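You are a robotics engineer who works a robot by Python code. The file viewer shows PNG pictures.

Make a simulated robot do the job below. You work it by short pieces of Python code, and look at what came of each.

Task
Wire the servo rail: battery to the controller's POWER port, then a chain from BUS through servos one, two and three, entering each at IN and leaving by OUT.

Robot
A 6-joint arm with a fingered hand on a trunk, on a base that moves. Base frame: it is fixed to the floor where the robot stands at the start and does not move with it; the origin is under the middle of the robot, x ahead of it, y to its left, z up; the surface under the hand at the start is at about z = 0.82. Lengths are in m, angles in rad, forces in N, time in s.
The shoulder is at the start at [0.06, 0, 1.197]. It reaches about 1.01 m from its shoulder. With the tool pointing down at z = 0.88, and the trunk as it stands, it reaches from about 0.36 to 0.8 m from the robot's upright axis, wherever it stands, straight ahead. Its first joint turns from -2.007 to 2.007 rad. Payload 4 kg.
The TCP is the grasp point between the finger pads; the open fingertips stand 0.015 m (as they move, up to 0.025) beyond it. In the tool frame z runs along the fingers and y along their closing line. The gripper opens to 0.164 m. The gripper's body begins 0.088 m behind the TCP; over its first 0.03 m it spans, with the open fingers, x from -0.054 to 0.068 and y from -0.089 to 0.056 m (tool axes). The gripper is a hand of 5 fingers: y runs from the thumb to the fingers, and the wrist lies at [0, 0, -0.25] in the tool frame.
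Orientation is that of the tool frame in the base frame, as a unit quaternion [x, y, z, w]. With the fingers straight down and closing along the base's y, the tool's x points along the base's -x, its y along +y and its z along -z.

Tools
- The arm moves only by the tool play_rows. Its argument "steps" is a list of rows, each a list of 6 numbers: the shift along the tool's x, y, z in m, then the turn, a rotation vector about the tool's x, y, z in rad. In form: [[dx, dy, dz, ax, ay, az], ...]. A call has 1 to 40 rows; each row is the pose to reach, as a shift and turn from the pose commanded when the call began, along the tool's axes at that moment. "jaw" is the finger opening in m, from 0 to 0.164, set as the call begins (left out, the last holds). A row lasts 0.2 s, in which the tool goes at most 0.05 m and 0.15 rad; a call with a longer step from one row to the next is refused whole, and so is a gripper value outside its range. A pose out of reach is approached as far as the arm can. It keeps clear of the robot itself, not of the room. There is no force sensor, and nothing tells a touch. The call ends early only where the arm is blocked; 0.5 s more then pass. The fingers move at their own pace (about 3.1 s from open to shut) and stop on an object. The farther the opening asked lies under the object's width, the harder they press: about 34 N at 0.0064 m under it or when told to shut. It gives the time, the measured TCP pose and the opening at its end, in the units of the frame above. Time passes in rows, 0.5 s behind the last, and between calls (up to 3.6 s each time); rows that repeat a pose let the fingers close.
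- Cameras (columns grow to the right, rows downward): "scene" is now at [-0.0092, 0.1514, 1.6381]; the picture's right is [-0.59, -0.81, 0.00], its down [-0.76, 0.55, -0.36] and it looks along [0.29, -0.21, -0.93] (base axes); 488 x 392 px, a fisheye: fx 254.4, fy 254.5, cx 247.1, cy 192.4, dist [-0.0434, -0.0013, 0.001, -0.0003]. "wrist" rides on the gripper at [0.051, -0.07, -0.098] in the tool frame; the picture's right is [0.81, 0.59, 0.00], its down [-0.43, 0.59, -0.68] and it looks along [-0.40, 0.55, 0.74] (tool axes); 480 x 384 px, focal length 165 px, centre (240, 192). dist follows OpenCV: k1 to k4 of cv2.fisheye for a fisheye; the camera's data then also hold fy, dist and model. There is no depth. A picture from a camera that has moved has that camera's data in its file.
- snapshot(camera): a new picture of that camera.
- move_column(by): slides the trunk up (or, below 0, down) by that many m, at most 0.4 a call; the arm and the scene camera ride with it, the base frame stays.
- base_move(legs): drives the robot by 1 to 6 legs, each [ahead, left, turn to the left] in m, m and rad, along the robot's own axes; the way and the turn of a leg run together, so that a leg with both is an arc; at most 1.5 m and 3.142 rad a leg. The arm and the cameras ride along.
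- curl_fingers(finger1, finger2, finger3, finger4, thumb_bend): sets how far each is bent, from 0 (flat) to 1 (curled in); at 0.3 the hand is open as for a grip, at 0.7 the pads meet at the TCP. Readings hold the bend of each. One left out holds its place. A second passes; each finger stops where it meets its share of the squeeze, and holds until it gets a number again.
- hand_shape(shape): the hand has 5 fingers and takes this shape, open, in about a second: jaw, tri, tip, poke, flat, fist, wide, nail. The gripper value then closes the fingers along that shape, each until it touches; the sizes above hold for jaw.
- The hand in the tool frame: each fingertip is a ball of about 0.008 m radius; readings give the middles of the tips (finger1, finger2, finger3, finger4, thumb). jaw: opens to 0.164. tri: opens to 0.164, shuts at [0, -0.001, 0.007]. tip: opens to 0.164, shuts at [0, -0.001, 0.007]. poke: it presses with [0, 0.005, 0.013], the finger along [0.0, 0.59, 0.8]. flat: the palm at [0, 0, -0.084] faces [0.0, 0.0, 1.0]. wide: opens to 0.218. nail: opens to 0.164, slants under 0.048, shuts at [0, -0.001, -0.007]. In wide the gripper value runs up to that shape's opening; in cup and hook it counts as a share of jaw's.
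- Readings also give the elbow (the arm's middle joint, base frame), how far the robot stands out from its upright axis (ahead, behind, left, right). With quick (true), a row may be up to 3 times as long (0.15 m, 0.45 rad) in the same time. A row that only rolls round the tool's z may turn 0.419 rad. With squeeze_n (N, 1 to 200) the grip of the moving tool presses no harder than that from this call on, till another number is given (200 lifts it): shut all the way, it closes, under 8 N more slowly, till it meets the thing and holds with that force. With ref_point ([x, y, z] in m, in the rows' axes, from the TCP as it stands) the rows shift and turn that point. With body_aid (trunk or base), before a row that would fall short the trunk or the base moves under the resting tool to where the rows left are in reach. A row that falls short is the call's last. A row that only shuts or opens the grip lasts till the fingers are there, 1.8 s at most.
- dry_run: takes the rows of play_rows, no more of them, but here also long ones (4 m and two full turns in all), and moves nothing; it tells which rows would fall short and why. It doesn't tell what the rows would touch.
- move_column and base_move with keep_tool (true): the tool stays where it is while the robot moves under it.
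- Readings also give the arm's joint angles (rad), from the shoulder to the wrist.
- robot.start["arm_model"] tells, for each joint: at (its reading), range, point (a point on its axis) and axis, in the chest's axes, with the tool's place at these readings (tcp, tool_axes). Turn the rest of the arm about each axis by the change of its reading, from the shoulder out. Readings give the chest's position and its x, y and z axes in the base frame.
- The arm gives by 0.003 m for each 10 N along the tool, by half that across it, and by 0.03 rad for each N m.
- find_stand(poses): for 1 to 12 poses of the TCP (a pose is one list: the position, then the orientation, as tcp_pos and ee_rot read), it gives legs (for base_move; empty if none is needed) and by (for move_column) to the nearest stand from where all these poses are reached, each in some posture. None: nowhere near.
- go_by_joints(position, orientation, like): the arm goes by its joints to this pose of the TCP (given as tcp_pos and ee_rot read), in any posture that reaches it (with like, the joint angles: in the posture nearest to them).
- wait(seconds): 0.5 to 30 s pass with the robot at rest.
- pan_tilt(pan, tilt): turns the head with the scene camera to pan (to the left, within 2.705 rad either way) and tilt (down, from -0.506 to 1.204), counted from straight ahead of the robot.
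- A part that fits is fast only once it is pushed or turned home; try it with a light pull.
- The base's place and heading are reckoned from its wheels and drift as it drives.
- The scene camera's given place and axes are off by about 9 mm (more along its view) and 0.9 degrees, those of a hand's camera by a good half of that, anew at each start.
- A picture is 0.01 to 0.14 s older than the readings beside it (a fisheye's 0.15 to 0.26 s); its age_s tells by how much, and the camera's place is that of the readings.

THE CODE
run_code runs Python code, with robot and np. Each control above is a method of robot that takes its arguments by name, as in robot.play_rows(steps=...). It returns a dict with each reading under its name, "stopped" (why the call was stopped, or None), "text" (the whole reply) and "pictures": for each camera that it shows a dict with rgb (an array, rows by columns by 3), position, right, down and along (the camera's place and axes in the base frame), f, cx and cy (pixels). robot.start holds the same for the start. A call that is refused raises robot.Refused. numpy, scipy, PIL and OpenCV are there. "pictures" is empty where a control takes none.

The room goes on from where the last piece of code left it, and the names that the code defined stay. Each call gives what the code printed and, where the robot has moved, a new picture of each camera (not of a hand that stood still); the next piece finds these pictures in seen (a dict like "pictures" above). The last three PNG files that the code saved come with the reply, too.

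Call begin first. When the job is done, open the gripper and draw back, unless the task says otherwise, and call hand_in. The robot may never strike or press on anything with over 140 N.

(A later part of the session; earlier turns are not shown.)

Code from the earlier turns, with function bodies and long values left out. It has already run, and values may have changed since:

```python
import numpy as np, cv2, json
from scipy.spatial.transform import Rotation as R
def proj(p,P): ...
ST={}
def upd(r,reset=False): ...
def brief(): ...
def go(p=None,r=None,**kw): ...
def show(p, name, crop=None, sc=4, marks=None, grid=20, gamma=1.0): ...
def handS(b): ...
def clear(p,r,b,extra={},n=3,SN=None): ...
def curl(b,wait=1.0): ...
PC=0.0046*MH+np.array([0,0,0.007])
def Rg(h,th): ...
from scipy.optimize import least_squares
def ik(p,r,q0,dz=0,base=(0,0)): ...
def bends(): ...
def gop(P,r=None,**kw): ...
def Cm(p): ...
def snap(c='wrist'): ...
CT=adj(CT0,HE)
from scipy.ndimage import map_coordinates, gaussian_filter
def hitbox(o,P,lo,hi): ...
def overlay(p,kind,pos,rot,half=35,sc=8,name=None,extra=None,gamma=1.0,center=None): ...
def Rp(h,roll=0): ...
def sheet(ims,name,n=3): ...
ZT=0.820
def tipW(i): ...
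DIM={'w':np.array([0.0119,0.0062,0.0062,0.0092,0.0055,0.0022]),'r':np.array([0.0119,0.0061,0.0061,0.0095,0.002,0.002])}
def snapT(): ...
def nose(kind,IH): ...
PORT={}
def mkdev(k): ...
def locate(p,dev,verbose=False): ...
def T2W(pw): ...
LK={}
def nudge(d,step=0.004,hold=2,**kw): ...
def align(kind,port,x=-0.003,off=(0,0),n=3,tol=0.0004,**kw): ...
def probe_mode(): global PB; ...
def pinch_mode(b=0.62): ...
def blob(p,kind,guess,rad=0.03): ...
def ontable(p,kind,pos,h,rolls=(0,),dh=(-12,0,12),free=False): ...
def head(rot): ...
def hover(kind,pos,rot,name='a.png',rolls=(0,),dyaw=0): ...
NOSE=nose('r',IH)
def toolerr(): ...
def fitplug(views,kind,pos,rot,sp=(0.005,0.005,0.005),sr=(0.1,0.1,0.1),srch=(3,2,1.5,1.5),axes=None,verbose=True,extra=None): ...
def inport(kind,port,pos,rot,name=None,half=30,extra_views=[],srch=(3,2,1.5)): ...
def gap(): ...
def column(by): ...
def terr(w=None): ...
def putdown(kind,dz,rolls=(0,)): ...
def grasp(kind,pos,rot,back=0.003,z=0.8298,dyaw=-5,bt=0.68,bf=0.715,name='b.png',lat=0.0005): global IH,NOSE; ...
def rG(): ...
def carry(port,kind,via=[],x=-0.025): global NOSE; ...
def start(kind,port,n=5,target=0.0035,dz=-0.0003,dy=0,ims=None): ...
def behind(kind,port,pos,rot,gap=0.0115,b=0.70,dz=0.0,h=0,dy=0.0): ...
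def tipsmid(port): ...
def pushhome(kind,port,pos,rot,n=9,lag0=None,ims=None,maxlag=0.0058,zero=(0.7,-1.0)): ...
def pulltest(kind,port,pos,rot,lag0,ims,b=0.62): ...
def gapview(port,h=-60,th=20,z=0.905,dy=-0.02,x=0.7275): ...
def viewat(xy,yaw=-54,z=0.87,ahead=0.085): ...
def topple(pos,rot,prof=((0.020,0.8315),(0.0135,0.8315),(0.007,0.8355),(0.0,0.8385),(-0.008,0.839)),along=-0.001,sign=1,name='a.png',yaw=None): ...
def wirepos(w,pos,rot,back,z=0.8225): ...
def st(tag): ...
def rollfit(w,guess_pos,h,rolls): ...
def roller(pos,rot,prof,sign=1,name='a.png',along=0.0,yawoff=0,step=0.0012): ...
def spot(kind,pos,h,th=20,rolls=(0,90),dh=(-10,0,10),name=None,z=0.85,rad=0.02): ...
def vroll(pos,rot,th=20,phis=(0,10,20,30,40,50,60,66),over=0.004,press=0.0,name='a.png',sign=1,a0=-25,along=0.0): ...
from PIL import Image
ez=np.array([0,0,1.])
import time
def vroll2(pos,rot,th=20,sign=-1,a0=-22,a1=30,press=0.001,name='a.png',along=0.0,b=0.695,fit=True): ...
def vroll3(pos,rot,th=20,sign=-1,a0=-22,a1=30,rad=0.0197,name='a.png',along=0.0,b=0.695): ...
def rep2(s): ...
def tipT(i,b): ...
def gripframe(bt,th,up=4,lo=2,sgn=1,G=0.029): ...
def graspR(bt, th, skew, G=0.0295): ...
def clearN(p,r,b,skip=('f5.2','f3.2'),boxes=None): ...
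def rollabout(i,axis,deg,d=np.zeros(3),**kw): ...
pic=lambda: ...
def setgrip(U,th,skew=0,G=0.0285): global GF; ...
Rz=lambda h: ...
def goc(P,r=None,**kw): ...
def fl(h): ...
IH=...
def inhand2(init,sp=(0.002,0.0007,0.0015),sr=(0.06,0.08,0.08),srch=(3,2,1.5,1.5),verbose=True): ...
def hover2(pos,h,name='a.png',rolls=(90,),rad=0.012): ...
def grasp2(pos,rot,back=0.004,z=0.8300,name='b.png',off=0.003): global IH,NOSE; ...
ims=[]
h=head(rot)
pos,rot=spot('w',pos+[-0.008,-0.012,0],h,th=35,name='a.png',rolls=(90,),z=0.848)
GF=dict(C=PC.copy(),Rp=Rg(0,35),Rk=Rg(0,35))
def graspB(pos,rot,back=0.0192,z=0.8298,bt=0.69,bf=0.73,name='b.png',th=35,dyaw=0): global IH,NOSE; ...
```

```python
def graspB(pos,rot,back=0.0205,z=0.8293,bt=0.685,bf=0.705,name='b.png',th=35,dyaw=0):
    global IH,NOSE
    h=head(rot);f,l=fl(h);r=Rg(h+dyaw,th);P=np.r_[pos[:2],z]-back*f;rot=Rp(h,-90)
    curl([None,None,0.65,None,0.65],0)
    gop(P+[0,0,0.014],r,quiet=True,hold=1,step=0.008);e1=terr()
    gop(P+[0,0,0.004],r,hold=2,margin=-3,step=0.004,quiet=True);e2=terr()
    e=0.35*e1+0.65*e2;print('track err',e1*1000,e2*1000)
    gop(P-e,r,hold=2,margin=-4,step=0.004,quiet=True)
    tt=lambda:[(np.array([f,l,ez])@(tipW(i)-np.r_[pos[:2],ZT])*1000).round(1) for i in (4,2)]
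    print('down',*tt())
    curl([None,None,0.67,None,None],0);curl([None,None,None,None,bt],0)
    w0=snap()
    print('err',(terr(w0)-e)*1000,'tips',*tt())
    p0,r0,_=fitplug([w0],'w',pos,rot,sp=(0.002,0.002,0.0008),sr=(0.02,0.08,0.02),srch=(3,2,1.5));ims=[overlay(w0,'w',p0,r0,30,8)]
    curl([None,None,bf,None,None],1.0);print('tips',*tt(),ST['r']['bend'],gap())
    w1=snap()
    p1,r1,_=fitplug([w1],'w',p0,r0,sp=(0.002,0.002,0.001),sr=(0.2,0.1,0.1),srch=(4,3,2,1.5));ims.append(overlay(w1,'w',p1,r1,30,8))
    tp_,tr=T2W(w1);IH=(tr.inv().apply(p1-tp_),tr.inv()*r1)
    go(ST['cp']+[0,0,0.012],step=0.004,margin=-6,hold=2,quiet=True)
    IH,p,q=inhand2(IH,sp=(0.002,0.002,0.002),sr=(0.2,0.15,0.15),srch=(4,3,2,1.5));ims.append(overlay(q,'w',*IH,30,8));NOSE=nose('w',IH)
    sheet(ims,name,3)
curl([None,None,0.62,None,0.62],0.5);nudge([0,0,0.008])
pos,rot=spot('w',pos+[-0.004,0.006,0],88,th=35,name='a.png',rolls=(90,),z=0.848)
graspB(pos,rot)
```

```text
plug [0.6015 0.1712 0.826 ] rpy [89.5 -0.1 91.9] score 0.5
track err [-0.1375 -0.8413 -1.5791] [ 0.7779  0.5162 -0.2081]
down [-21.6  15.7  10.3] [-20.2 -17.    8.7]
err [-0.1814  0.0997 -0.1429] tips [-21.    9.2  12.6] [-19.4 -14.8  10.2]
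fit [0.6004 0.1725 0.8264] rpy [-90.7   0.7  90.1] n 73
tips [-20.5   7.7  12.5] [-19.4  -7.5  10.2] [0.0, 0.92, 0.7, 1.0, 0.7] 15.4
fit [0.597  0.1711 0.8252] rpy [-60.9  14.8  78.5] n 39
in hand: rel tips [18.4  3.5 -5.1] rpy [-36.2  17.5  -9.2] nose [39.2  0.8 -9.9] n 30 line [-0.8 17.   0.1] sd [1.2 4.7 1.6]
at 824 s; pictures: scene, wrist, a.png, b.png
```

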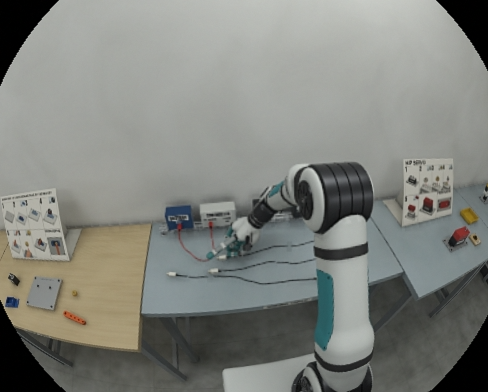

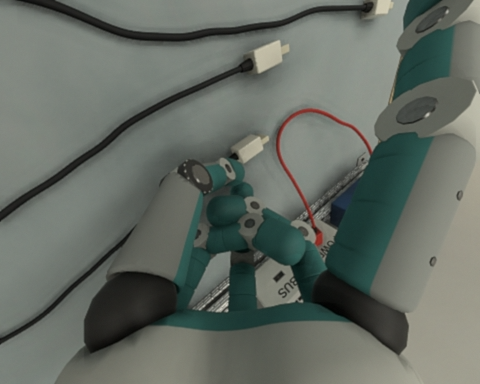

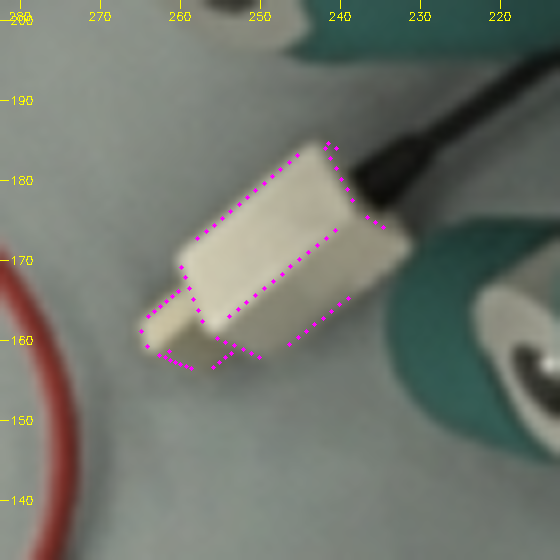

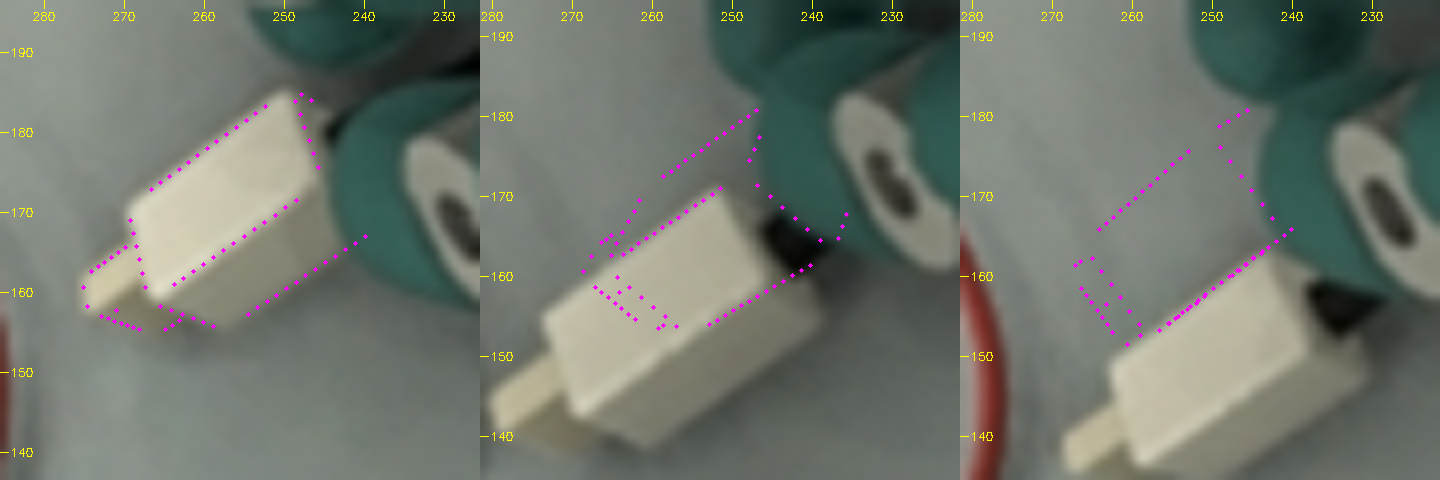

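```python
from scipy.special import ndtr
def boxfaces(lo,hi):
    F=[]
    for ax in range(3):
        a,b=(ax+1)%3,(ax+2)%3
        for sg in (0,1):
            c=np.zeros((4,3));c[:,ax]=(lo,hi)[sg][ax];c[:,a]=[lo[a],hi[a],hi[a],lo[a]];c[:,b]=[lo[b],lo[b],hi[b],hi[b]]
            nn=np.zeros(3);nn[ax]=2*sg-1;F.append((c,nn))
    return F
def softpoly(uv,px,sig):
    e=np.roll(uv,-1,0)-uv;ar=np.sum(uv[:,0]*np.roll(uv[:,1],-1)-uv[:,1]*np.roll(uv[:,0],-1));nn=np.stack([-e[:,1],e[:,0]],1)*np.sign(ar);nn/=np.linalg.norm(nn,axis=1)[:,None]+1e-9
    d=ndtr(((px[:,None]-uv[None])*nn[None]).sum(2)/sig)
    return np.clip(d[:,0]+d[:,2]-1,0,1)*np.clip(d[:,1]+d[:,3]-1,0,1)
def cover(p,pos,rot,px,sig=0.75,dim=None):
    L,Wd,H,nl,nw,nh=DIM['w'] if dim is None else dim;o=rot.inv().apply(p['position']-pos);C=[]
    for lo,hi in ((np.array([-L,-Wd,-H]),np.array([L,Wd,H])),(np.array([L,-nw,-nh]),np.array([L+nl,nw,nh]))):
        C.append(np.stack([softpoly(proj(p,rot.apply(c)+pos),px,sig) if (o-c[0])@nn>0 else np.zeros(len(px)) for c,nn in boxfaces(lo,hi)],1))
    B,Nn=C;Nn[:,0]=0
    if o[0]<L: Nn=Nn*np.clip(1-B.sum(1),0,1)[:,None]
    else: B=B*np.clip(1-Nn.sum(1),0,1)[:,None]
    return np.hstack([B,Nn])
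def handmask(p,extra=[]):
    im=gaussian_filter(p['rgb'].astype(float),(0.6,0.6,0));teal=((im[...,1]>1.22*im[...,0]+2)&(im[...,2]>1.12*im[...,0]))|(im.max(2)<38)|(im[...,0]>1.5*im[...,1]+5)
    m=cv2.morphologyEx(teal.astype(np.uint8),cv2.MORPH_CLOSE,np.ones((1,1),np.uint8))
    m=cv2.dilate(m,cv2.getStructuringElement(cv2.MORPH_ELLIPSE,(3,3)))
    S,N=handS(p['bends'])
    for i in range(5):
        for k,rad in ((1,0.0100),):
            s=S[[j for j,n_ in enumerate(N) if n_=='f%d.%d'%(i+1,k)][-1]];X=s[:3]
            c=proj(CT,X);z=(X-CT['position'])@CT['along'];cv2.circle(m,(int(c[0]*16),int(c[1]*16)),int(rad/z*165*16),1,-1,shift=4)
    if p['bends'][1]>0.8: cv2.circle(m,(255,206),11,1,-1)
    for c in extra: cv2.circle(m,c[:2],c[2],1,-1)
    return m>0
def photofit(p,pos,rot,sp=(0.002,)*3,sr=(0.1,)*3,axes=None,sigs=(1.5,0.8,0.8),band=3,noise=9.0,extra=None,mask=None,pos0=None,rot0=None,dim=None):
    A=np.eye(3) if axes is None else axes;M=handmask(p) if mask is None else mask
    pos0=np.array(pos if pos0 is None else pos0,float);rot0=rot if rot0 is None else rot0
    x=np.r_[pos-pos0,(rot0.inv()*rot).as_rotvec()];un=lambda x:(pos0+x[:3],rot0*R.from_rotvec(x[3:]))
    for sig in sigs:
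        pos,rot=un(x);c=proj(p,pos+rot.apply([0.004,0,0])).astype(int)
        U,V_=np.meshgrid(np.arange(max(c[0]-38,0),min(c[0]+38,480)),np.arange(max(c[1]-38,0),min(c[1]+38,384)));px=np.stack([U.ravel(),V_.ravel()],1).astype(float)
        sil=(cover(p,pos,rot,px,0.5,dim).sum(1)>0.4).reshape(U.shape).astype(np.uint8);bw=int(band+2*(sig-0.8)+0.5)
        roi=(cv2.dilate(sil,cv2.getStructuringElement(cv2.MORPH_ELLIPSE,(2*bw+1,)*2))>0)&~M[V_,U];px=px[roi.ravel()]
        ex=np.sqrt(max(sig**2-0.62**2,0.01));wv=gaussian_filter((~M).astype(float),ex);im=gaussian_filter(p['rgb'].astype(float)*(~M)[...,None],(ex,ex,0))/(wv[...,None]+1e-6)
        Y=im[px[:,1].astype(int),px[:,0].astype(int)];Y=np.c_[Y.mean(1),2.0*(Y[:,0]-Y[:,2])];q=(px-px.mean(0))/15
        def res(x):
            C=cover(p,*un(x),px,sig,dim);bg=np.clip(1-C.sum(1),0,1)[:,None]
            D=np.hstack([C,bg,bg*q,bg*q**2,bg*q[:,:1]*q[:,1:]]);mu=Y.mean(0);co=np.linalg.solve(D.T@D+0.02*np.eye(D.shape[1]),D.T@(Y-mu))
            return D@co+mu-Y
        def f(x):
            e=res(x).ravel()/noise;e=np.sign(e)*np.sqrt(2*np.log1p(e*e/2))
            return np.r_[e,(A@x[:3])/sp,x[3:]/sr,extra(*un(x)) if extra else []]
        so=least_squares(f,x,x_scale=np.r_[[0.001]*3,[0.05]*3],diff_step=None,max_nfev=25);x=so.x
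    pos,rot=un(x);r_=res(x)
    return pos,rot,dict(cov=np.linalg.inv(so.jac.T@so.jac),n=len(px),rms=r_[:,0].std(),px=px,cost=so.cost)
def outline(p,pos,rot,half=25,sc=10,name=None,gamma=0.8,extra=None,center=None):
    L,Wd,H,nl,nw,nh=DIM['w'];o=rot.inv().apply(p['position']-pos);P=[]
    for k,(lo,hi) in enumerate(((np.array([-L,-Wd,-H]),np.array([L,Wd,H])),(np.array([L,-nw,-nh]),np.array([L+nl,nw,nh])))):
        for c,nn in boxfaces(lo,hi):
            if (o-c[0])@nn>0:
                for a,b in zip(c,np.roll(c,-1,0)):
                    X=a+(b-a)*np.linspace(0,1,max(2,int(np.linalg.norm(b-a)/0.003)+1))[:,None]
                    if k: X=X[~hitbox(o,X,np.array([-L,-Wd,-H]),np.array([L-1e-4,Wd,H]))]
                    P+=list(X)
    m=proj(p,rot.apply(np.array(P))+pos)
    if extra is not None: m=np.vstack([m,extra])
    u,v=(proj(p,pos+rot.apply([0.008,0,0])) if center is None else np.array(center)).astype(int)
    return show(p,name,(u-half,v-half,u+half,v+half),sc,marks=m,grid=10,gamma=gamma)
curl([None,None,0.62,None,0.62],0.5);nudge([0,0,0.008])
pos,rot=spot('w',pos+[-0.011,0.003,0],82,th=35,rolls=(90,),z=0.848)
w=snap();ims=[]
for ro in (80,100):
    t0=time.time();a,b,inf=photofit(w,pos,Rp(head(rot),ro),sp=(0.003,)*3,sr=(0.3,)*3)
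    print(a,b.as_euler('xyz',degrees=True).round(1),inf['n'],round(inf['rms'],1),'sd',(np.sqrt(np.diag(inf['cov']))*[1e3,1e3,1e3,57,57,57]).round(2),round(time.time()-t0,1));ims.append(outline(w,a,b))
sheet(ims,'a.png',2)
```

```text
plug [0.5863 0.1784 0.8261] rpy [89.4 -0.3 92.4] score 0.47
[0.5858 0.178  0.8271] [85.9  2.  91.3] 773 6.6 sd [0.45 0.25 0.55 0.43 0.42 0.59] 1.7
[0.5858 0.178  0.8271] [85.9  2.  91.3] 773 6.6 sd [0.45 0.25 0.55 0.43 0.51 0.52] 1.4
at 828 s; pictures: scene, wrist, a.png
```

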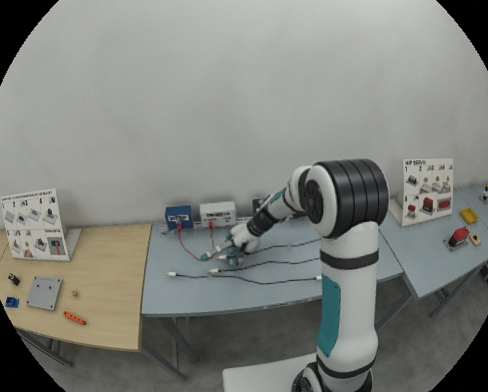

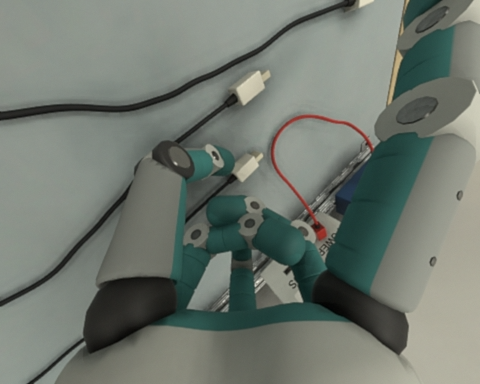

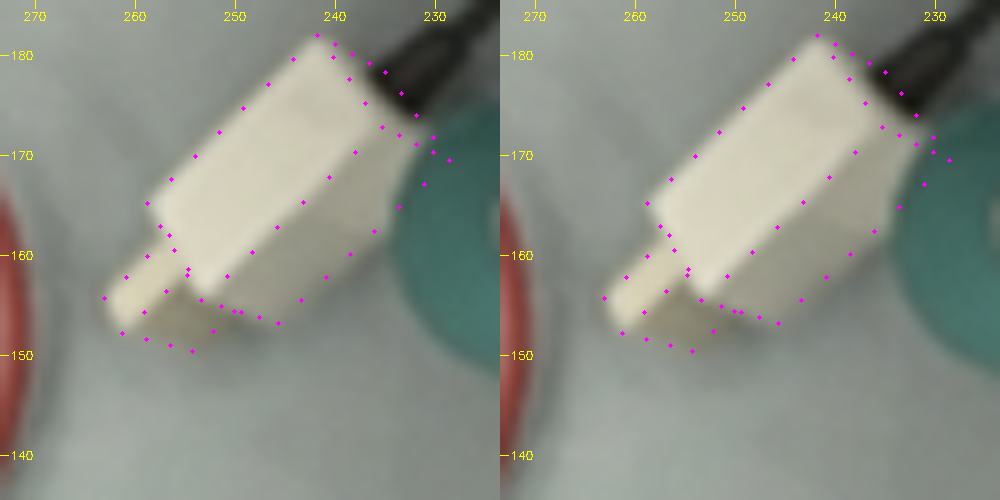

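```python
h=head(rot);f,l=fl(h);VW=[w];c=np.r_[pos[:2],0.826]
def viewplug(r,uv,dist):
    d=np.array(CT['along'])+(uv[0]-240)/165*np.array(CT['right'])+(uv[1]-192)/165*np.array(CT['down']);d/=np.linalg.norm(d)
    go(c-r.apply(CT['position']+dist*d),r,hold=3,quiet=True);VW.append(snap())
nudge([0,0,0.02])
for r,uv,dist in [(R.from_rotvec(f*np.radians(20))*Rg(h,20),(265,140),0.135),(R.from_rotvec(f*np.radians(-15))*Rg(h,30),(280,150),0.14),(Rg(h-45,25),(265,135),0.135),(Rg(h+40,25),(265,135),0.135)]:
    try: viewplug(r,uv,dist)
    except Exception as e: print(str(e)[:200])
ims=[];FV=[]
for v in VW:
    a,b=ontable(v,'w',blob(v,'w',pos,0.015),h,rolls=(90,),dh=(0,))
    a,b,inf=photofit(v,a,b,sp=(0.003,)*3,sr=(0.3,)*3);FV.append((a,b,inf))
    print(a,b.as_euler('xyz',degrees=True).round(1),inf['n'],round(inf['rms'],1),'view',b.inv().apply(v['position']-a).round(3));ims.append(outline(v,a,b,25,8))
sheet(ims,'a.png',3)
```

```text
clearance (np.float64(-14.4), 'table', 'f3.2')
clearance (np.float64(-12.9), 'table', 'f5.2')
clearance (np.float64(-0.6), 'table', 'f3.2')
clearance (np.float64(-0.6), 'table', 'f3.2')
plug [0.5864 0.1784 0.8261] rpy [89.4 -0.3 92.5] score 0.48
[0.5858 0.178  0.8271] [85.9  2.  91.3] 773 6.6 view [-0.047  0.128 -0.085]
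at 829 s; pictures: scene, wrist, a.png
```

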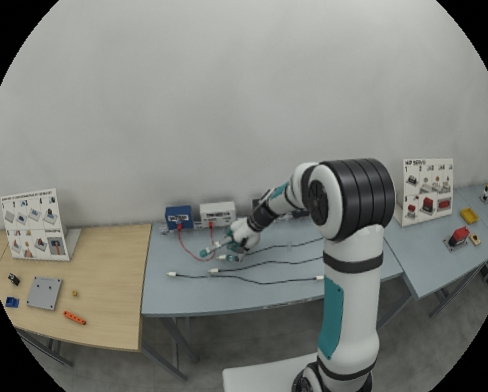

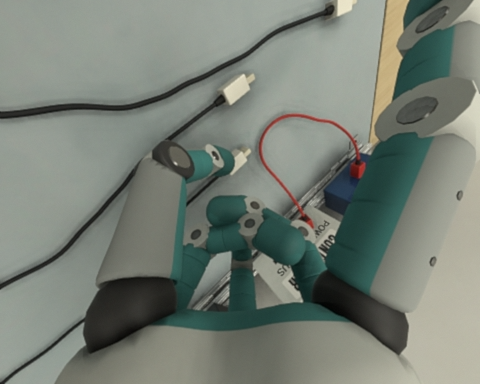

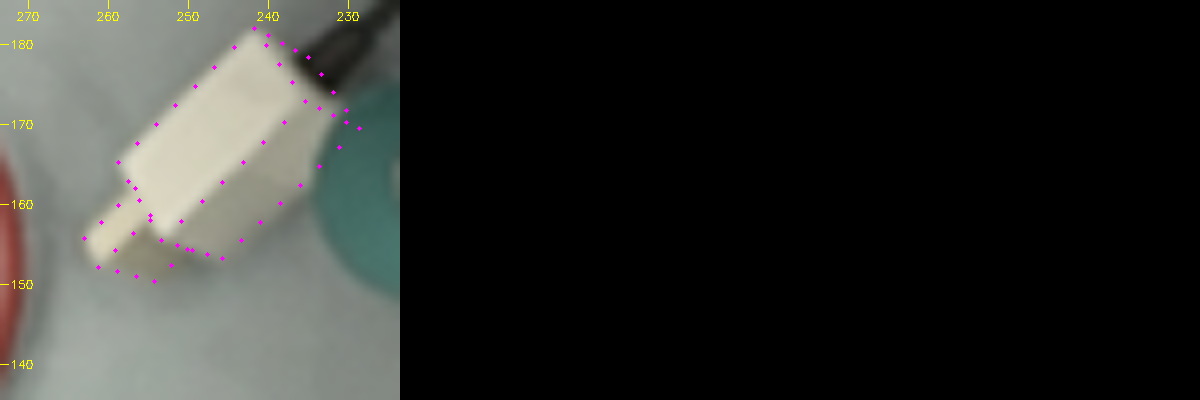

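```python
def viewplug(r,uv):
    d=np.array(CT['along'])+(uv[0]-240)/165*np.array(CT['right'])+(uv[1]-192)/165*np.array(CT['down']);d/=np.linalg.norm(d)
    for dist in np.arange(0.12,0.22,0.004):
        p=c-r.apply(CT['position']+dist*d)
        if clear(p,r,bends(),n=1)[0][0]>17: break
    go(p,r,hold=3,quiet=True);VW.append(snap())
for r,uv in [(R.from_rotvec(f*np.radians(15))*Rg(h,20),(265,135)),(R.from_rotvec(f*np.radians(-18))*Rg(h,30),(280,150)),(Rg(h-45,25),(265,130)),(Rg(h+40,25),(265,130))]:
    try: viewplug(r,uv)
    except Exception as e: print(str(e)[:200])
ims=[];FV=[]
for v in VW:
    a,b=ontable(v,'w',blob(v,'w',pos,0.015),h,rolls=(90,),dh=(0,))
    a,b,inf=photofit(v,a,b,sp=(0.003,)*3,sr=(0.3,)*3);FV.append((a,b,inf))
    print(a,b.as_euler('xyz',degrees=True).round(1),inf['n'],round(inf['rms'],1),'view',b.inv().apply(v['position']-a).round(3));ims.append(outline(v,a,b,25,8))
sheet(ims,'a.png',3)
```

```text
plug [0.5864 0.1784 0.8261] rpy [89.4 -0.3 92.5] score 0.48
[0.5858 0.178  0.8271] [85.9  2.  91.3] 773 6.6 view [-0.047  0.128 -0.085]
plug [0.586  0.177  0.8257] rpy [86.3 -0.5 92.9] score 0.51
[0.5851 0.1758 0.8282] [90.   1.7 92.9] 824 3.8 view [-0.059  0.15  -0.031]
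plug [0.5889 0.1785 0.8258] rpy [88.6  0.1 92.2] score 0.57
[0.5893 0.1786 0.8255] [83.8 -0.4 92.5] 642 8.6 view [-0.098  0.116 -0.128]
plug [0.5868 0.1771 0.8262] rpy [90.  -1.  93.1] score 0.75
[0.588  0.1772 0.8253] [84.7 -0.3 93.1] 1107 4.4 view [-0.001  0.135 -0.077]
plug [0.5872 0.178  0.826 ] rpy [90.4  0.  93.6] score 0.61
[0.5871 0.1773 0.827 ] [90.5  0.7 93.4] 698 4.0 view [-0.096  0.137 -0.01 ]
at 838 s; pictures: scene, wrist, a.png
```

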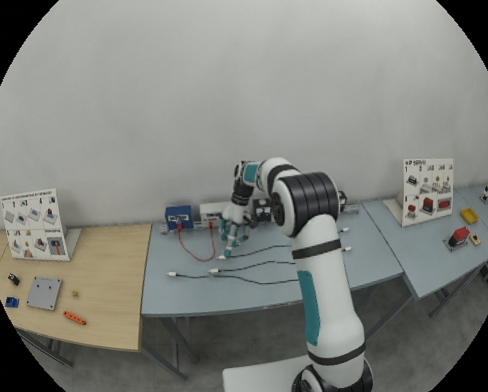

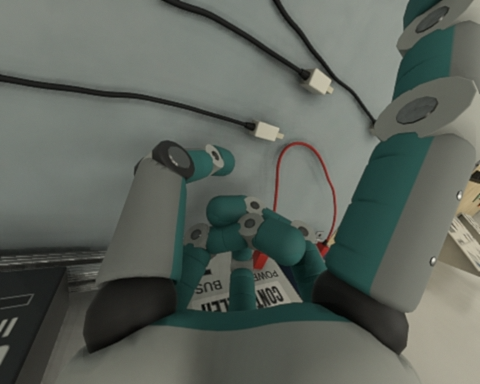

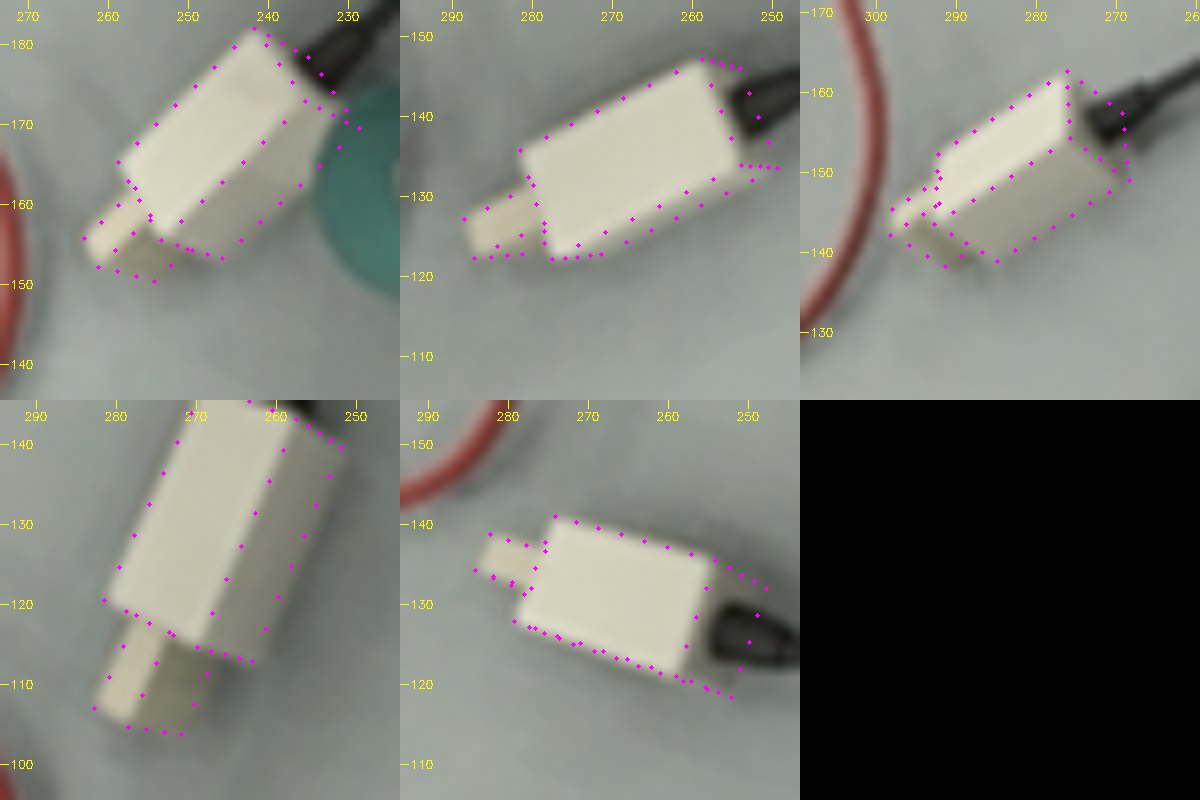

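```python
def mkres(p,px,sig=0.8):
    M=handmask(p);ex=np.sqrt(max(sig**2-0.62**2,0.01));wv=gaussian_filter((~M).astype(float),ex);im=gaussian_filter(p['rgb'].astype(float)*(~M)[...,None],(ex,ex,0))/(wv[...,None]+1e-6)
    Y=im[px[:,1].astype(int),px[:,0].astype(int)];Y=np.c_[Y.mean(1),2.0*(Y[:,0]-Y[:,2])];q=(px-px.mean(0))/15
    def res(pos,rot,dim,s2=sig):
        C=cover(p,pos,rot,px,s2,dim);bg=np.clip(1-C.sum(1),0,1)[:,None]
        D=np.hstack([C,bg,bg*q,bg*q**2,bg*q[:,:1]*q[:,1:]]);mu=Y.mean(0);co=np.linalg.solve(D.T@D+0.02*np.eye(D.shape[1]),D.T@(Y-mu))
        return D@co+mu-Y
    return res
RS=[mkres(v,F[2]['px']) for v,F in zip(VW,FV)]
def fj(x):
    dim=x[:6];o=[]
    for i,r_ in enumerate(RS):
        P=np.array([x[6],x[7],0.8262])+x[10+3*i:13+3*i];e=r_(P,Rp(x[8],90),dim,x[9]).ravel()/9;o+=[np.sign(e)*np.sqrt(2*np.log1p(e*e/2)),x[10+3*i:13+3*i]/0.0007]
    return np.concatenate(o)
x0=np.r_[DIM['w'],0.587,0.1775,92.8,0.8,np.concatenate([F[0]-[0.587,0.1775,0.8262] for F in FV])]
so=least_squares(fj,x0,x_scale=np.r_[[3e-4]*8,1,0.1,[5e-4]*15],max_nfev=30);print((so.x[:6]*1000).round(2),so.x[6:10],(so.x[10:]*1000).round(1).reshape(-1,3),so.cost,0.5*np.sum(fj(x0)**2))
DW0=DIM['w'].copy();dimn=so.x[:6]
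for v,F in zip(VW,FV):
    a,b,inf=photofit(v,F[0],F[1],sp=(0.003,)*3,sr=(0.3,)*3,dim=dimn);print(a,b.as_euler('xyz',degrees=True).round(1),round(inf['rms'],1))
```

```text
[11.95  5.71  6.57  8.66  5.15  2.48] [ 0.5866  0.1778 93.1418  0.9037] [[-0.2  0.9  0.1]
 [-1.2 -0.8 -0. ]
 [ 0.7 -0.4  0.8]
 [ 0.1 -0.6  0.5]
 [ 0.5  0.9 -0.4]] 792.4129384332958 1198.6246451278635
[0.5867 0.1788 0.826 ] [89.   0.4 92.8] 6.5
[0.5856 0.1775 0.8249] [90.7 -1.4 93.4] 3.6
[0.5896 0.1791 0.8255] [86.2 -0.7 93.4] 7.9
[0.5872 0.1774 0.8262] [89.  -1.5 94.2] 3.9
[0.5872 0.1821 0.8212] [90.6 -3.  93.6] 3.8
at 838 s; pictures: none, as the robot has not moved
```

```python
DIM['w']=np.array([0.01195,0.00575,0.0065,0.0088,0.00525,0.0024]);ZP=0.826
def inhand3(init,sp=(0.002,0.0008,0.0015),sr=(0.1,0.1,0.1),verbose=True,sigs=(1.2,0.85)):
    p,q=snapT();t=q['tips'];mid=(t[2]+t[4])/2;pos,rot=init;G=GF['Rp']
    pos,rot,inf=photofit(q,pos,rot,sp=sp,sr=sr,axes=G.as_matrix()[[0,2,1]],sigs=sigs)
    if verbose: print('in hand: rel tips',(G.apply(pos-mid)*1000).round(1),'rpy',(G*rot).as_euler('xyz',degrees=True).round(1),'nose',(G.apply(nose('w',(pos,rot))-GF['C'])*1000).round(1),'n',inf['n'],'rms',round(inf['rms'],1),'line',(G.apply(t[4]-t[2])*1000).round(1),'sd',np.degrees(np.sqrt(np.diag(inf['cov'])[3:])).round(1))
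    return (pos,rot),p,q
def tablefit(w,pos,rot,verbose=True):
    rot=Rp(head(rot),-90);pos=np.r_[pos[:2],ZP]
    a,b,inf=photofit(w,pos,rot,sp=(0.003,0.003,0.0005),sr=(0.01,0.15,0.01))
    if verbose: print('on table',a,b.as_euler('xyz',degrees=True).round(1),round(inf['rms'],1))
    return a,b
def hover2(pos,h,name='a.png',rolls=(90,),rad=0.012):
    f,l=fl(h)
    goc(np.r_[pos[:2],0.88]-0.03*f+0.004*l,Rz(h)*GF['Rk'],quiet=True)
    goc(np.r_[pos[:2],0.848]-0.034*f+0.006*l,hold=3,quiet=True)
    w=snap();pos,rot=ontable(w,'w',blob(w,'w',pos,rad),h,rolls=rolls,dh=(0,-6,6));pos,rot=tablefit(w,pos,rot);LK['im']=outline(w,pos,rot,30,10,name);return pos,rot
def grasp2(pos,rot,back=0.006,z=0.8298,name='b.png',off=0.003,sq=0.05):
    global IH,NOSE
    h=head(rot);f,l=fl(h);r=Rz(h)*GF['Rk'];P=np.r_[pos[:2],z]-back*f
    curl([None,None,GF['bf']-0.05,None,None],0.5)
    goc(P+[0,0,0.016]+off*l,r,quiet=True,hold=1,step=0.008);e1=terr()
    goc(P+[0,0,0.005]+off*l,r,hold=2,margin=-3,step=0.004,quiet=True);e2=terr()
    e=0.35*e1+0.65*e2;print('track err',e1*1000,e2*1000)
    goc(P-e+off*l,r,hold=1,margin=-5,step=0.003,quiet=True)
    goc(P-e+0.001*l,r,hold=2,margin=-5,step=0.003,quiet=True)
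    w0=snap();tt=lambda:[(np.array([f,l,ez])@(tipW(i)-np.r_[pos[:2],ZT])*1000).round(1) for i in (4,2)]
    print('err',(terr(w0)-e)*1000,'tips',*tt(),ST['r']['bend'])
    p0,r0=tablefit(w0,pos,rot);ims=[outline(w0,p0,r0,20,10)]
    curl([None,None,GF['bf']+0.005,None,None],0.5);print('tips',*tt(),ST['r']['bend'],gap())
    curl([None,None,GF['bf']+sq,None,None],1.0);print('tips',*tt(),ST['r']['bend'],gap())
    w1=snap()
    p1,r1,inf=photofit(w1,p0,r0,sp=(0.002,0.002,0.0012),sr=(0.1,0.1,0.1));ims.append(outline(w1,p1,r1,20,10));print('closed',p1,r1.as_euler('xyz',degrees=True).round(1))
    tp_,tr=T2W(w1);IH=(tr.inv().apply(p1-tp_),tr.inv()*r1)
    go(ST['cp']+[0,0,0.015],step=0.005,margin=-6,hold=2,quiet=True)
    IH,p,q=inhand3(IH);ims.append(outline(q,*IH,20,10));NOSE=nose('w',IH);print(ST['r']['bend'])
    sheet(ims,name,3)
nudge([0,0,0.02]);curl([None,None,0.54,None,None],0.5);curl([None,None,None,None,0.752],2.0);print(ST['r']['bend'],ST['r']['fingertips'][4])
setgrip(np.array([0,0.0005,0.0015]),38,8,G=0.0285)
pos,rot=hover2(pos,head(rot));print(ST['r']['bend'],ST['r']['fingertips'][4])
grasp2(pos,rot)
```

```text
[0.0, 0.92, 0.54, 1.0, 0.77] [0.0004, 0.0007, 0.0008]
bf 0.598 eps 10.1 port [(2.2, 'table', 'f3.0'), (8.7, 's2', 'f2.0'), (12.9, 'wall', 'f1.2'), (23.3, 'rail', 'f2.0')] pick 4.0 f5.1
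plug [0.5864 0.1763 0.8261] rpy [89.2 -0.2 93.1] score 0.57
on table [0.5883 0.1783 0.8249] [-92.4   1.7  90.5] 7.7
[0.0, 0.92, 0.54, 1.0, 0.77] [0.0004, 0.0007, 0.0008]
track err [ 1.5953  0.0147 -1.4791] [ 2.2687  0.0547 -1.4533]
err [-1.2181  0.6189 -0.518 ] tips [-2.7 16.   9.9] [ -9.4 -24.5  11.2] [0.0, 0.92, 0.54, 1.0, 0.77]
on table [0.5897 0.1779 0.8265] [-90.1   0.6 102.2] 12.5
tips [-8.2 13.1 17. ] [ -9.4 -13.4  11.5] [0.0, 0.92, 0.59, 1.0, 0.77] 27.1
tips [-6.5 15.7 18.4] [-2.8 -9.8 10.1] [0.0, 0.92, 0.6, 1.0, 0.82] 27.2
closed [0.5926 0.1754 0.8283] [-112.9    1.5   97.1]
in hand: rel tips [ 10.3  -2.2 -16.7] rpy [-28.2 -21.1  21.3] nose [28.2  8.1  1. ] n 316 rms 5.7 line [-1.6  1.6 23.3] sd [2.2 2.  1.9]
[0.0, 0.92, 0.66, 1.0, 0.66]
at 858 s; pictures: scene, wrist, a.png, b.png
```

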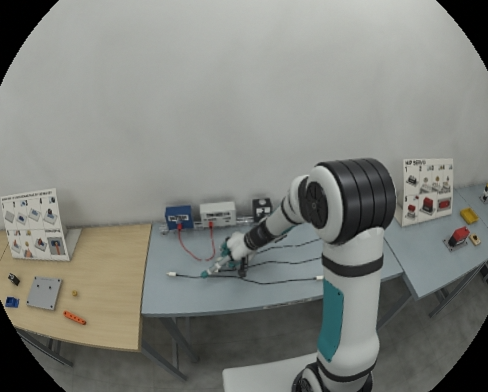

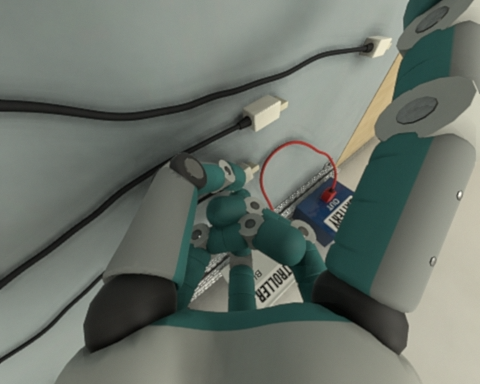

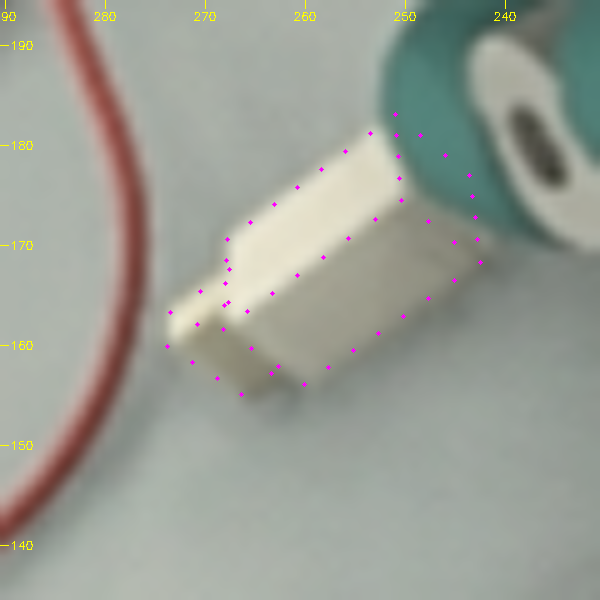

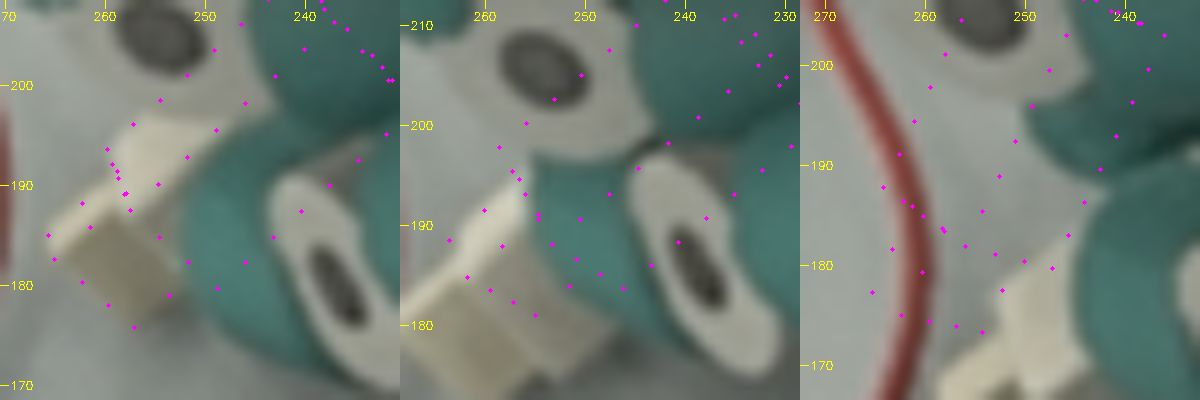

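```python
nudge([-0.01,-0.02,0.05],margin=-5);curl([None,None,0.45,None,0.45],2.0)
gop([0.54,0.1,0.98],Rg(85,10),quiet=True)
curl([None,0.45,None,None,None],2.5);curl([None,0,None,None,None],1.5);curl([None,None,0.9,None,None],3.0);curl([0.55,None,None,None,0.55],2.5)
print(ST['r']['bend'],(np.array(ST['r']['fingertips'])*1000).round(1).tolist())
def adjframe(bu,bl,th,lean,skew,up=0,lo=4):
    U,L=tipT(up,bu),tipT(lo,bl);p=(L-U)/np.linalg.norm(L-U);d=np.array([0,0,1.])-p[2]*p;d/=np.linalg.norm(d);s=np.cross(p,d)
    x=np.cos(np.radians(th))*s+np.sin(np.radians(th))*d
    Rk=Rz(-skew)*R.from_euler('x',-lean,degrees=True)*R.from_matrix(np.c_[x,-p,np.cross(x,-p)]).inv()
    return dict(U=U,L=L,C=(U+L)/2,Rk=Rk,Rp=R.from_euler('x',90,degrees=True)*Rk,x=x,gap=np.linalg.norm(U-L),bu=bu,bl=bl,th=th)
for bu,bl in ((0.62,0.62),(0.635,0.605),(0.605,0.635)):
  for th,lean,sk in ((35,8,0),(35,12,0),(35,12,5),(45,12,5),(25,12,5)):
    G=adjframe(bu,bl,th,lean,sk);b=[bu,0,0.88,1.0,bl];P=np.array([0.728-0.019,0.0246,0.8655]);sk_=('f5.2','f1.2')
    S,N=handS(b);Z=(G['Rk'].apply(S[:,:3]-G['C']))[:,2]+0.0098+0.0145*np.sin(np.radians(lean))-S[:,3];m=[i for i in range(len(N)) if N[i] not in sk_];i=m[np.argmin(Z[m])]
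    print(bu,bl,th,lean,sk,round(G['gap']*1000,1),'z',G['Rp'].apply([0,0,1]).round(2),[(float(a),b_,c) for a,b_,c in clearN(P-G['Rp'].apply(G['C']),G['Rp'],b,sk_)],'pick',round(Z[i]*1000,1),N[i],'cam',(G['Rp'].apply(CT['position']-G['C'])*1000).round())
G=adjframe(0.62,0.62,35,12,3)
for nm,P,r in [('pickL',[0.59,0.18,0.83],Rz(90)*G['Rk']),('pick0',[0.59,0.1,0.88],G['Rk']),('pickR',[0.55,-0.29,0.83],Rz(-90)*G['Rk']),('pickR2',[0.45,-0.14,0.83],Rz(-95)*G['Rk'])]+[(k,PORT[k]-[0.02,0,0],G['Rp']) for k in ('BUS','2IN','1IN','3IN')]:
    for q7 in (-2.5,1.5):
        q,e=ik(np.array(P)-r.apply(G['C']),r,np.array([-0.2,0.5,0,1.8,0.6,0.9,q7]),-0.15);print(nm,q.round(2),round(e,4))
```

```text
[0.55, 0.04, 0.88, 1.0, 0.55] [[37.0, -12.2, 6.7], [68.8, 93.6, -10.3], [9.2, -13.3, -23.6], [21.1, 6.6, -50.1], [0.3, -37.5, 4.6]]
0.62 0.62 35 8 0 28.7 z [ 0.57  0.81 -0.11] [(-0.1, 's2', 'f3.1'), (1.0, 'table', 'palm'), (11.3, 'rail', 'f4.0'), (18.6, 's1', 'palm')] pick 6.4 f1.1 cam [-115.  -47.    6.]
0.62 0.62 35 12 0 28.7 z [ 0.57  0.8  -0.17] [(-0.3, 's2', 'f3.1'), (6.3, 'table', 'f5.0'), (11.3, 'rail', 'f4.0'), (19.2, 's1', 'palm')] pick 5.5 f1.1 cam [-115.  -47.    9.]
0.62 0.62 35 12 5 28.7 z [ 0.56  0.8  -0.22] [(-1.2, 's2', 'f3.1'), (10.9, 'table', 'f5.0'), (13.1, 'rail', 'f4.0'), (17.7, 's1', 'palm')] pick 5.5 f1.1 cam [-113.  -47.   19.]
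0.62 0.62 45 12 5 28.7 z [ 0.69  0.69 -0.21] [(8.0, 's2', 'f3.1'), (9.3, 'table', 'f5.0'), (23.5, 'rail', 'f4.0'), (37.8, 's1', 'f3.0')] pick 1.2 f1.1 cam [-120.  -27.   15.]
0.62 0.62 25 12 5 28.7 z [ 0.4   0.89 -0.22] [(-10.2, 's2', 'f3.1'), (-2.4, 's1', 'palm'), (2.5, 'rail', 'f4.0'), (12.2, 'table', 'f5.0')] pick 9.7 f1.1 cam [-103.  -66.   22.]
0.635 0.605 35 8 0 29.0 z [ 0.57  0.81 -0.1 ] [(-0.1, 's2', 'f3.1'), (0.2, 'table', 'f5.0'), (7.2, 'rail', 'f4.0'), (19.3, 's1', 'palm')] pick 6.2 f1.1 cam [-114.  -49.   -4.]
0.635 0.605 35 12 0 29.0 z [ 0.57  0.8  -0.16] [(-0.9, 's2', 'f3.1'), (2.6, 'table', 'f5.0'), (7.7, 'rail', 'f4.0'), (20.3, 's1', 'palm')] pick 5.5 f1.1 cam [-114.  -49.   -1.]
0.635 0.605 35 12 5 29.0 z [ 0.56  0.8  -0.21] [(-2.1, 's2', 'f3.1'), (6.9, 'table', 'f5.0'), (8.9, 'rail', 'f4.0'), (18.2, 's1', 'palm')] pick 5.5 f1.1 cam [-114.  -49.    9.]
0.635 0.605 45 12 5 29.0 z [ 0.69  0.69 -0.2 ] [(5.4, 'table', 'f5.0'), (7.1, 's2', 'f3.1'), (19.8, 'rail', 'f4.0'), (38.7, 's1', 'palm')] pick 0.9 f1.1 cam [-121.  -29.    5.]
0.635 0.605 25 12 5 29.0 z [ 0.41  0.89 -0.21] [(-10.2, 's2', 'f3.1'), (-2.6, 's1', 'palm'), (-1.9, 'rail', 'f4.0'), (8.0, 'table', 'f5.0')] pick 9.9 f1.1 cam [-103.  -68.   12.]
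0.605 0.635 35 8 0 29.0 z [ 0.57  0.81 -0.13] [(-1.9, 'table', 'palm'), (0.7, 's2', 'f3.1'), (7.4, 'rail', 'f3.0'), (19.2, 's1', 'palm')] pick 6.8 f1.1 cam [-114.  -46.   15.]
0.605 0.635 35 12 0 29.0 z [ 0.57  0.8  -0.18] [(0.6, 's2', 'f3.1'), (5.7, 'table', 'palm'), (12.8, 'rail', 'f3.0'), (20.0, 's1', 'palm')] pick 5.7 f1.1 cam [-114.  -45.   19.]
0.605 0.635 35 12 5 29.0 z [ 0.56  0.8  -0.23] [(0.3, 's2', 'f3.1'), (8.2, 'table', 'f4.0'), (11.2, 'rail', 'f3.0'), (18.1, 's1', 'palm')] pick 5.7 f1.1 cam [-112.  -45.   29.]
0.605 0.635 45 12 5 29.0 z [ 0.69  0.69 -0.22] [(8.5, 'table', 'f4.0'), (9.3, 's2', 'f3.1'), (15.9, 'rail', 'f3.0'), (34.8, 'wall', 'f2.2')] pick 1.6 f1.1 cam [-119.  -25.   25.]
0.605 0.635 25 12 5 29.0 z [ 0.4   0.88 -0.24] [(-8.7, 's2', 'f3.1'), (-2.5, 's1', 'palm'), (6.3, 'rail', 'palm'), (7.5, 'table', 'f4.0')] pick 9.5 f1.1 cam [-102.  -64.   32.]
pickL [-0.11  0.49  0.    1.99  1.08  0.66 -2.98] 0.0
pickL [-0.11  0.49  0.    1.99  1.08  0.66  3.3 ] 0.0
pick0 [-0.37  0.28  0.    2.15  2.01 -0.45 -2.44] 0.0
pick0 [-0.37  0.28  0.    2.15 -1.13  0.45  0.7 ] 0.0
pickR [ 0.29  2.26  0.   -1.27 -0.74  2.05 -6.03] 0.0
pickR [ 0.29  0.67  0.    1.68 -0.79  1.01  1.15] 0.0
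pickR2 [ 0.03  0.44  0.    2.08 -0.7   1.03 -4.81] 0.0
pickR2 [ 0.03  0.44  0.    2.08 -0.7   1.03  1.47] 0.0
BUS [ 0.13  0.84  0.    1.78  1.89  1.16 -1.78] 0.0
BUS [ 0.13  0.84  0.    1.78 -1.25 -1.16  1.37] 0.0
2IN [ 0.35  0.9   0.    1.67  1.68  1.26 -1.69] 0.0
2IN [ 0.35  0.9   0.    1.67  1.68  1.26 -1.69] 0.0
1IN [ 0.6   1.04  0.    1.35  1.44  1.41 -1.52] 0.0
1IN [ 0.6   1.04  0.    1.35  1.44  1.41 -1.52] 0.0
3IN [ 0.78  1.38  0.    0.69  1.31  1.62 -1.22] 0.0
3IN [ 0.78  1.38  0.    0.69  1.31  1.62 -1.22] 0.0
at 881 s; pictures: scene, wrist
```

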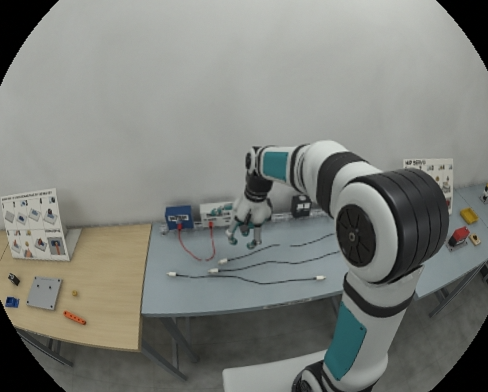

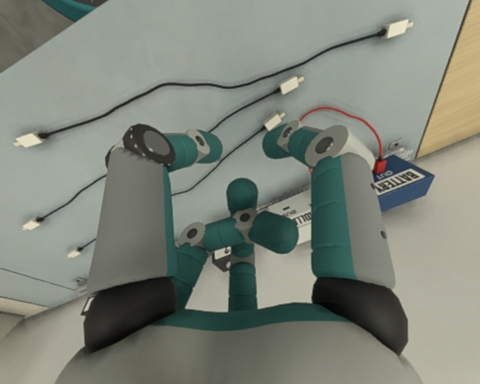

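```python
column(-0.14)
GF=adjframe(0.62,0.62,38,12,3);UP,LO=0,4
def gap2(): t=np.array(ST['r']['fingertips']);return round(np.linalg.norm(t[UP]-t[LO])*1000,1)
def ikq(P,r,q0=None):
    q0=np.array(ST['r']['joint angles']) if q0 is None else q0
    return ik(np.array(P)-r.apply(GF['C']),r,q0,ST['r']['chest position'][2]-1.1966)
curl([0.6,None,None,None,0.585],0.5)
h=92;f,l=fl(h);pos=np.array([0.589,0.182,0.826])
print(ikq(pos,Rz(h)*GF['Rk'],np.array([-0.2,0.5,0,1.8,0.6,0.9,-2.5])))
r1=Rz(h)*GF['Rk'];r0=ST['cR'];rm=r0*R.from_rotvec(0.5*(r0.inv()*r1).as_rotvec())
goc([0.57,0.13,0.95],rm,quiet=True);goc(np.r_[pos[:2],0.90]-0.03*f,r1)
goc(np.r_[pos[:2],0.852]-0.04*f,hold=3)
w=snap();Image.fromarray(show(w,None,(190,120,300,220),8)).save('a.png')
```

```text
chest [0.1377, -0.1251, 0.9047] []
t 884.4 p [0.5408 0.1038 0.9872] err [ 0.0004  0.0002 -0.0013] rerr [0. 0. 0.] w 0.0295 stop None J [-0.122, 0.093, 0.0, 1.62, 0.176, 1.395, -0.136]
(array([-0.0857,  0.2645,  0.    ,  1.9181,  0.8698,  0.8922, -2.7131]), np.float64(1.608574498546315e-15))
t 890.5 p [0.5857 0.1625 0.9158] err [-0.0009 -0.001  -0.0013] rerr [-0.0006 -0.0053  0.0017] w 0.0203 stop None J [-0.019, 0.168, 0.0, 1.843, 0.782, 1.047, -2.615]
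t 891.8 p [0.5868 0.1528 0.8677] err [-0.0001 -0.0007 -0.0014] rerr [-0.0002 -0.0038 -0.0025] w 0.0203 stop None J [0.0, 0.22, 0.0, 1.902, 0.829, 0.981, -2.721]
at 892 s; pictures: scene, wrist, a.png
```

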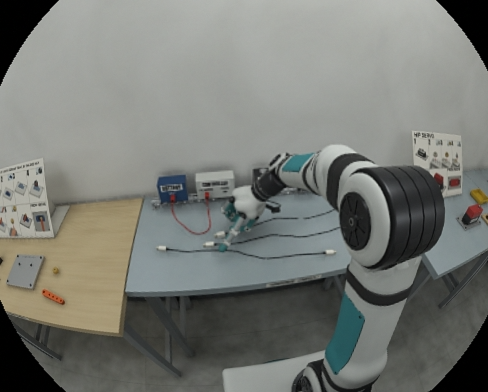

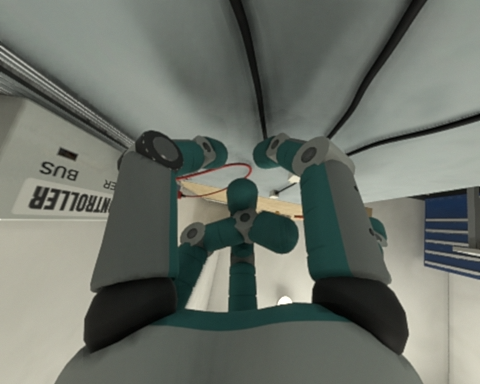

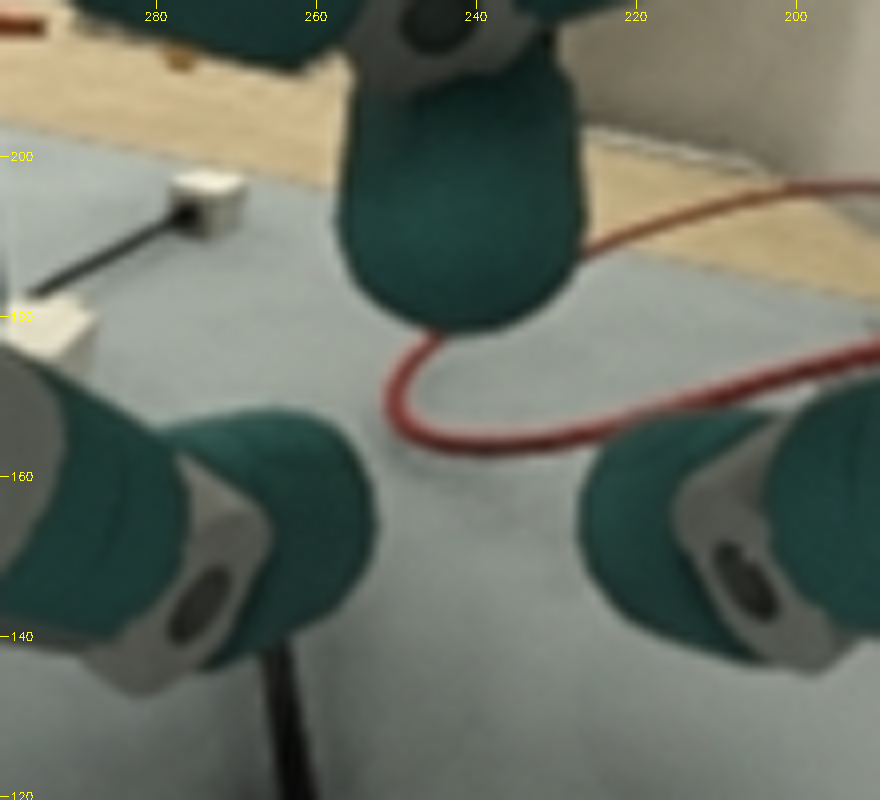

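```python
def spot2(pos,h,name='a.png',rolls=(90,),rad=0.03,dh=(0,-10,10),th=8,zc=0.856):
    f,l=fl(h);r=Rz(h)*adjframe(0.62,0.62,th,0,0)['Rk']
    goc(np.r_[pos[:2],zc]+0.004*f,r,hold=3,quiet=True);w=snap()
    pos,rot=ontable(w,'w',blob(w,'w',pos,rad),h,rolls=rolls,dh=dh)
    if abs(abs(rot.as_euler('xyz',degrees=True)[0])-90)<45: pos,rot=tablefit(w,pos,rot)
    LK['im']=outline(w,pos,rot,30,10,name);return pos,rot
nudge([0,0,0.02])
pos,rot=spot2(np.array([0.574,0.183,0.826]),95);brief()
```

```text
plug [0.5676 0.1763 0.8259] rpy [ 90.2  -0.3 104.2] score 0.6
on table [0.5678 0.1766 0.8254] [-90.6  -0.7 104.2] 5.8
t 894.9 p [0.5732 0.2061 0.8642] err [ 0.0011  0.0006 -0.0012] rerr [ 0.0007 -0.0059  0.0011] w 0.0203 stop None J [-0.321, 0.323, 0.0, 1.625, 0.148, 1.159, -2.025]
at 895 s; pictures: scene, wrist, a.png
```

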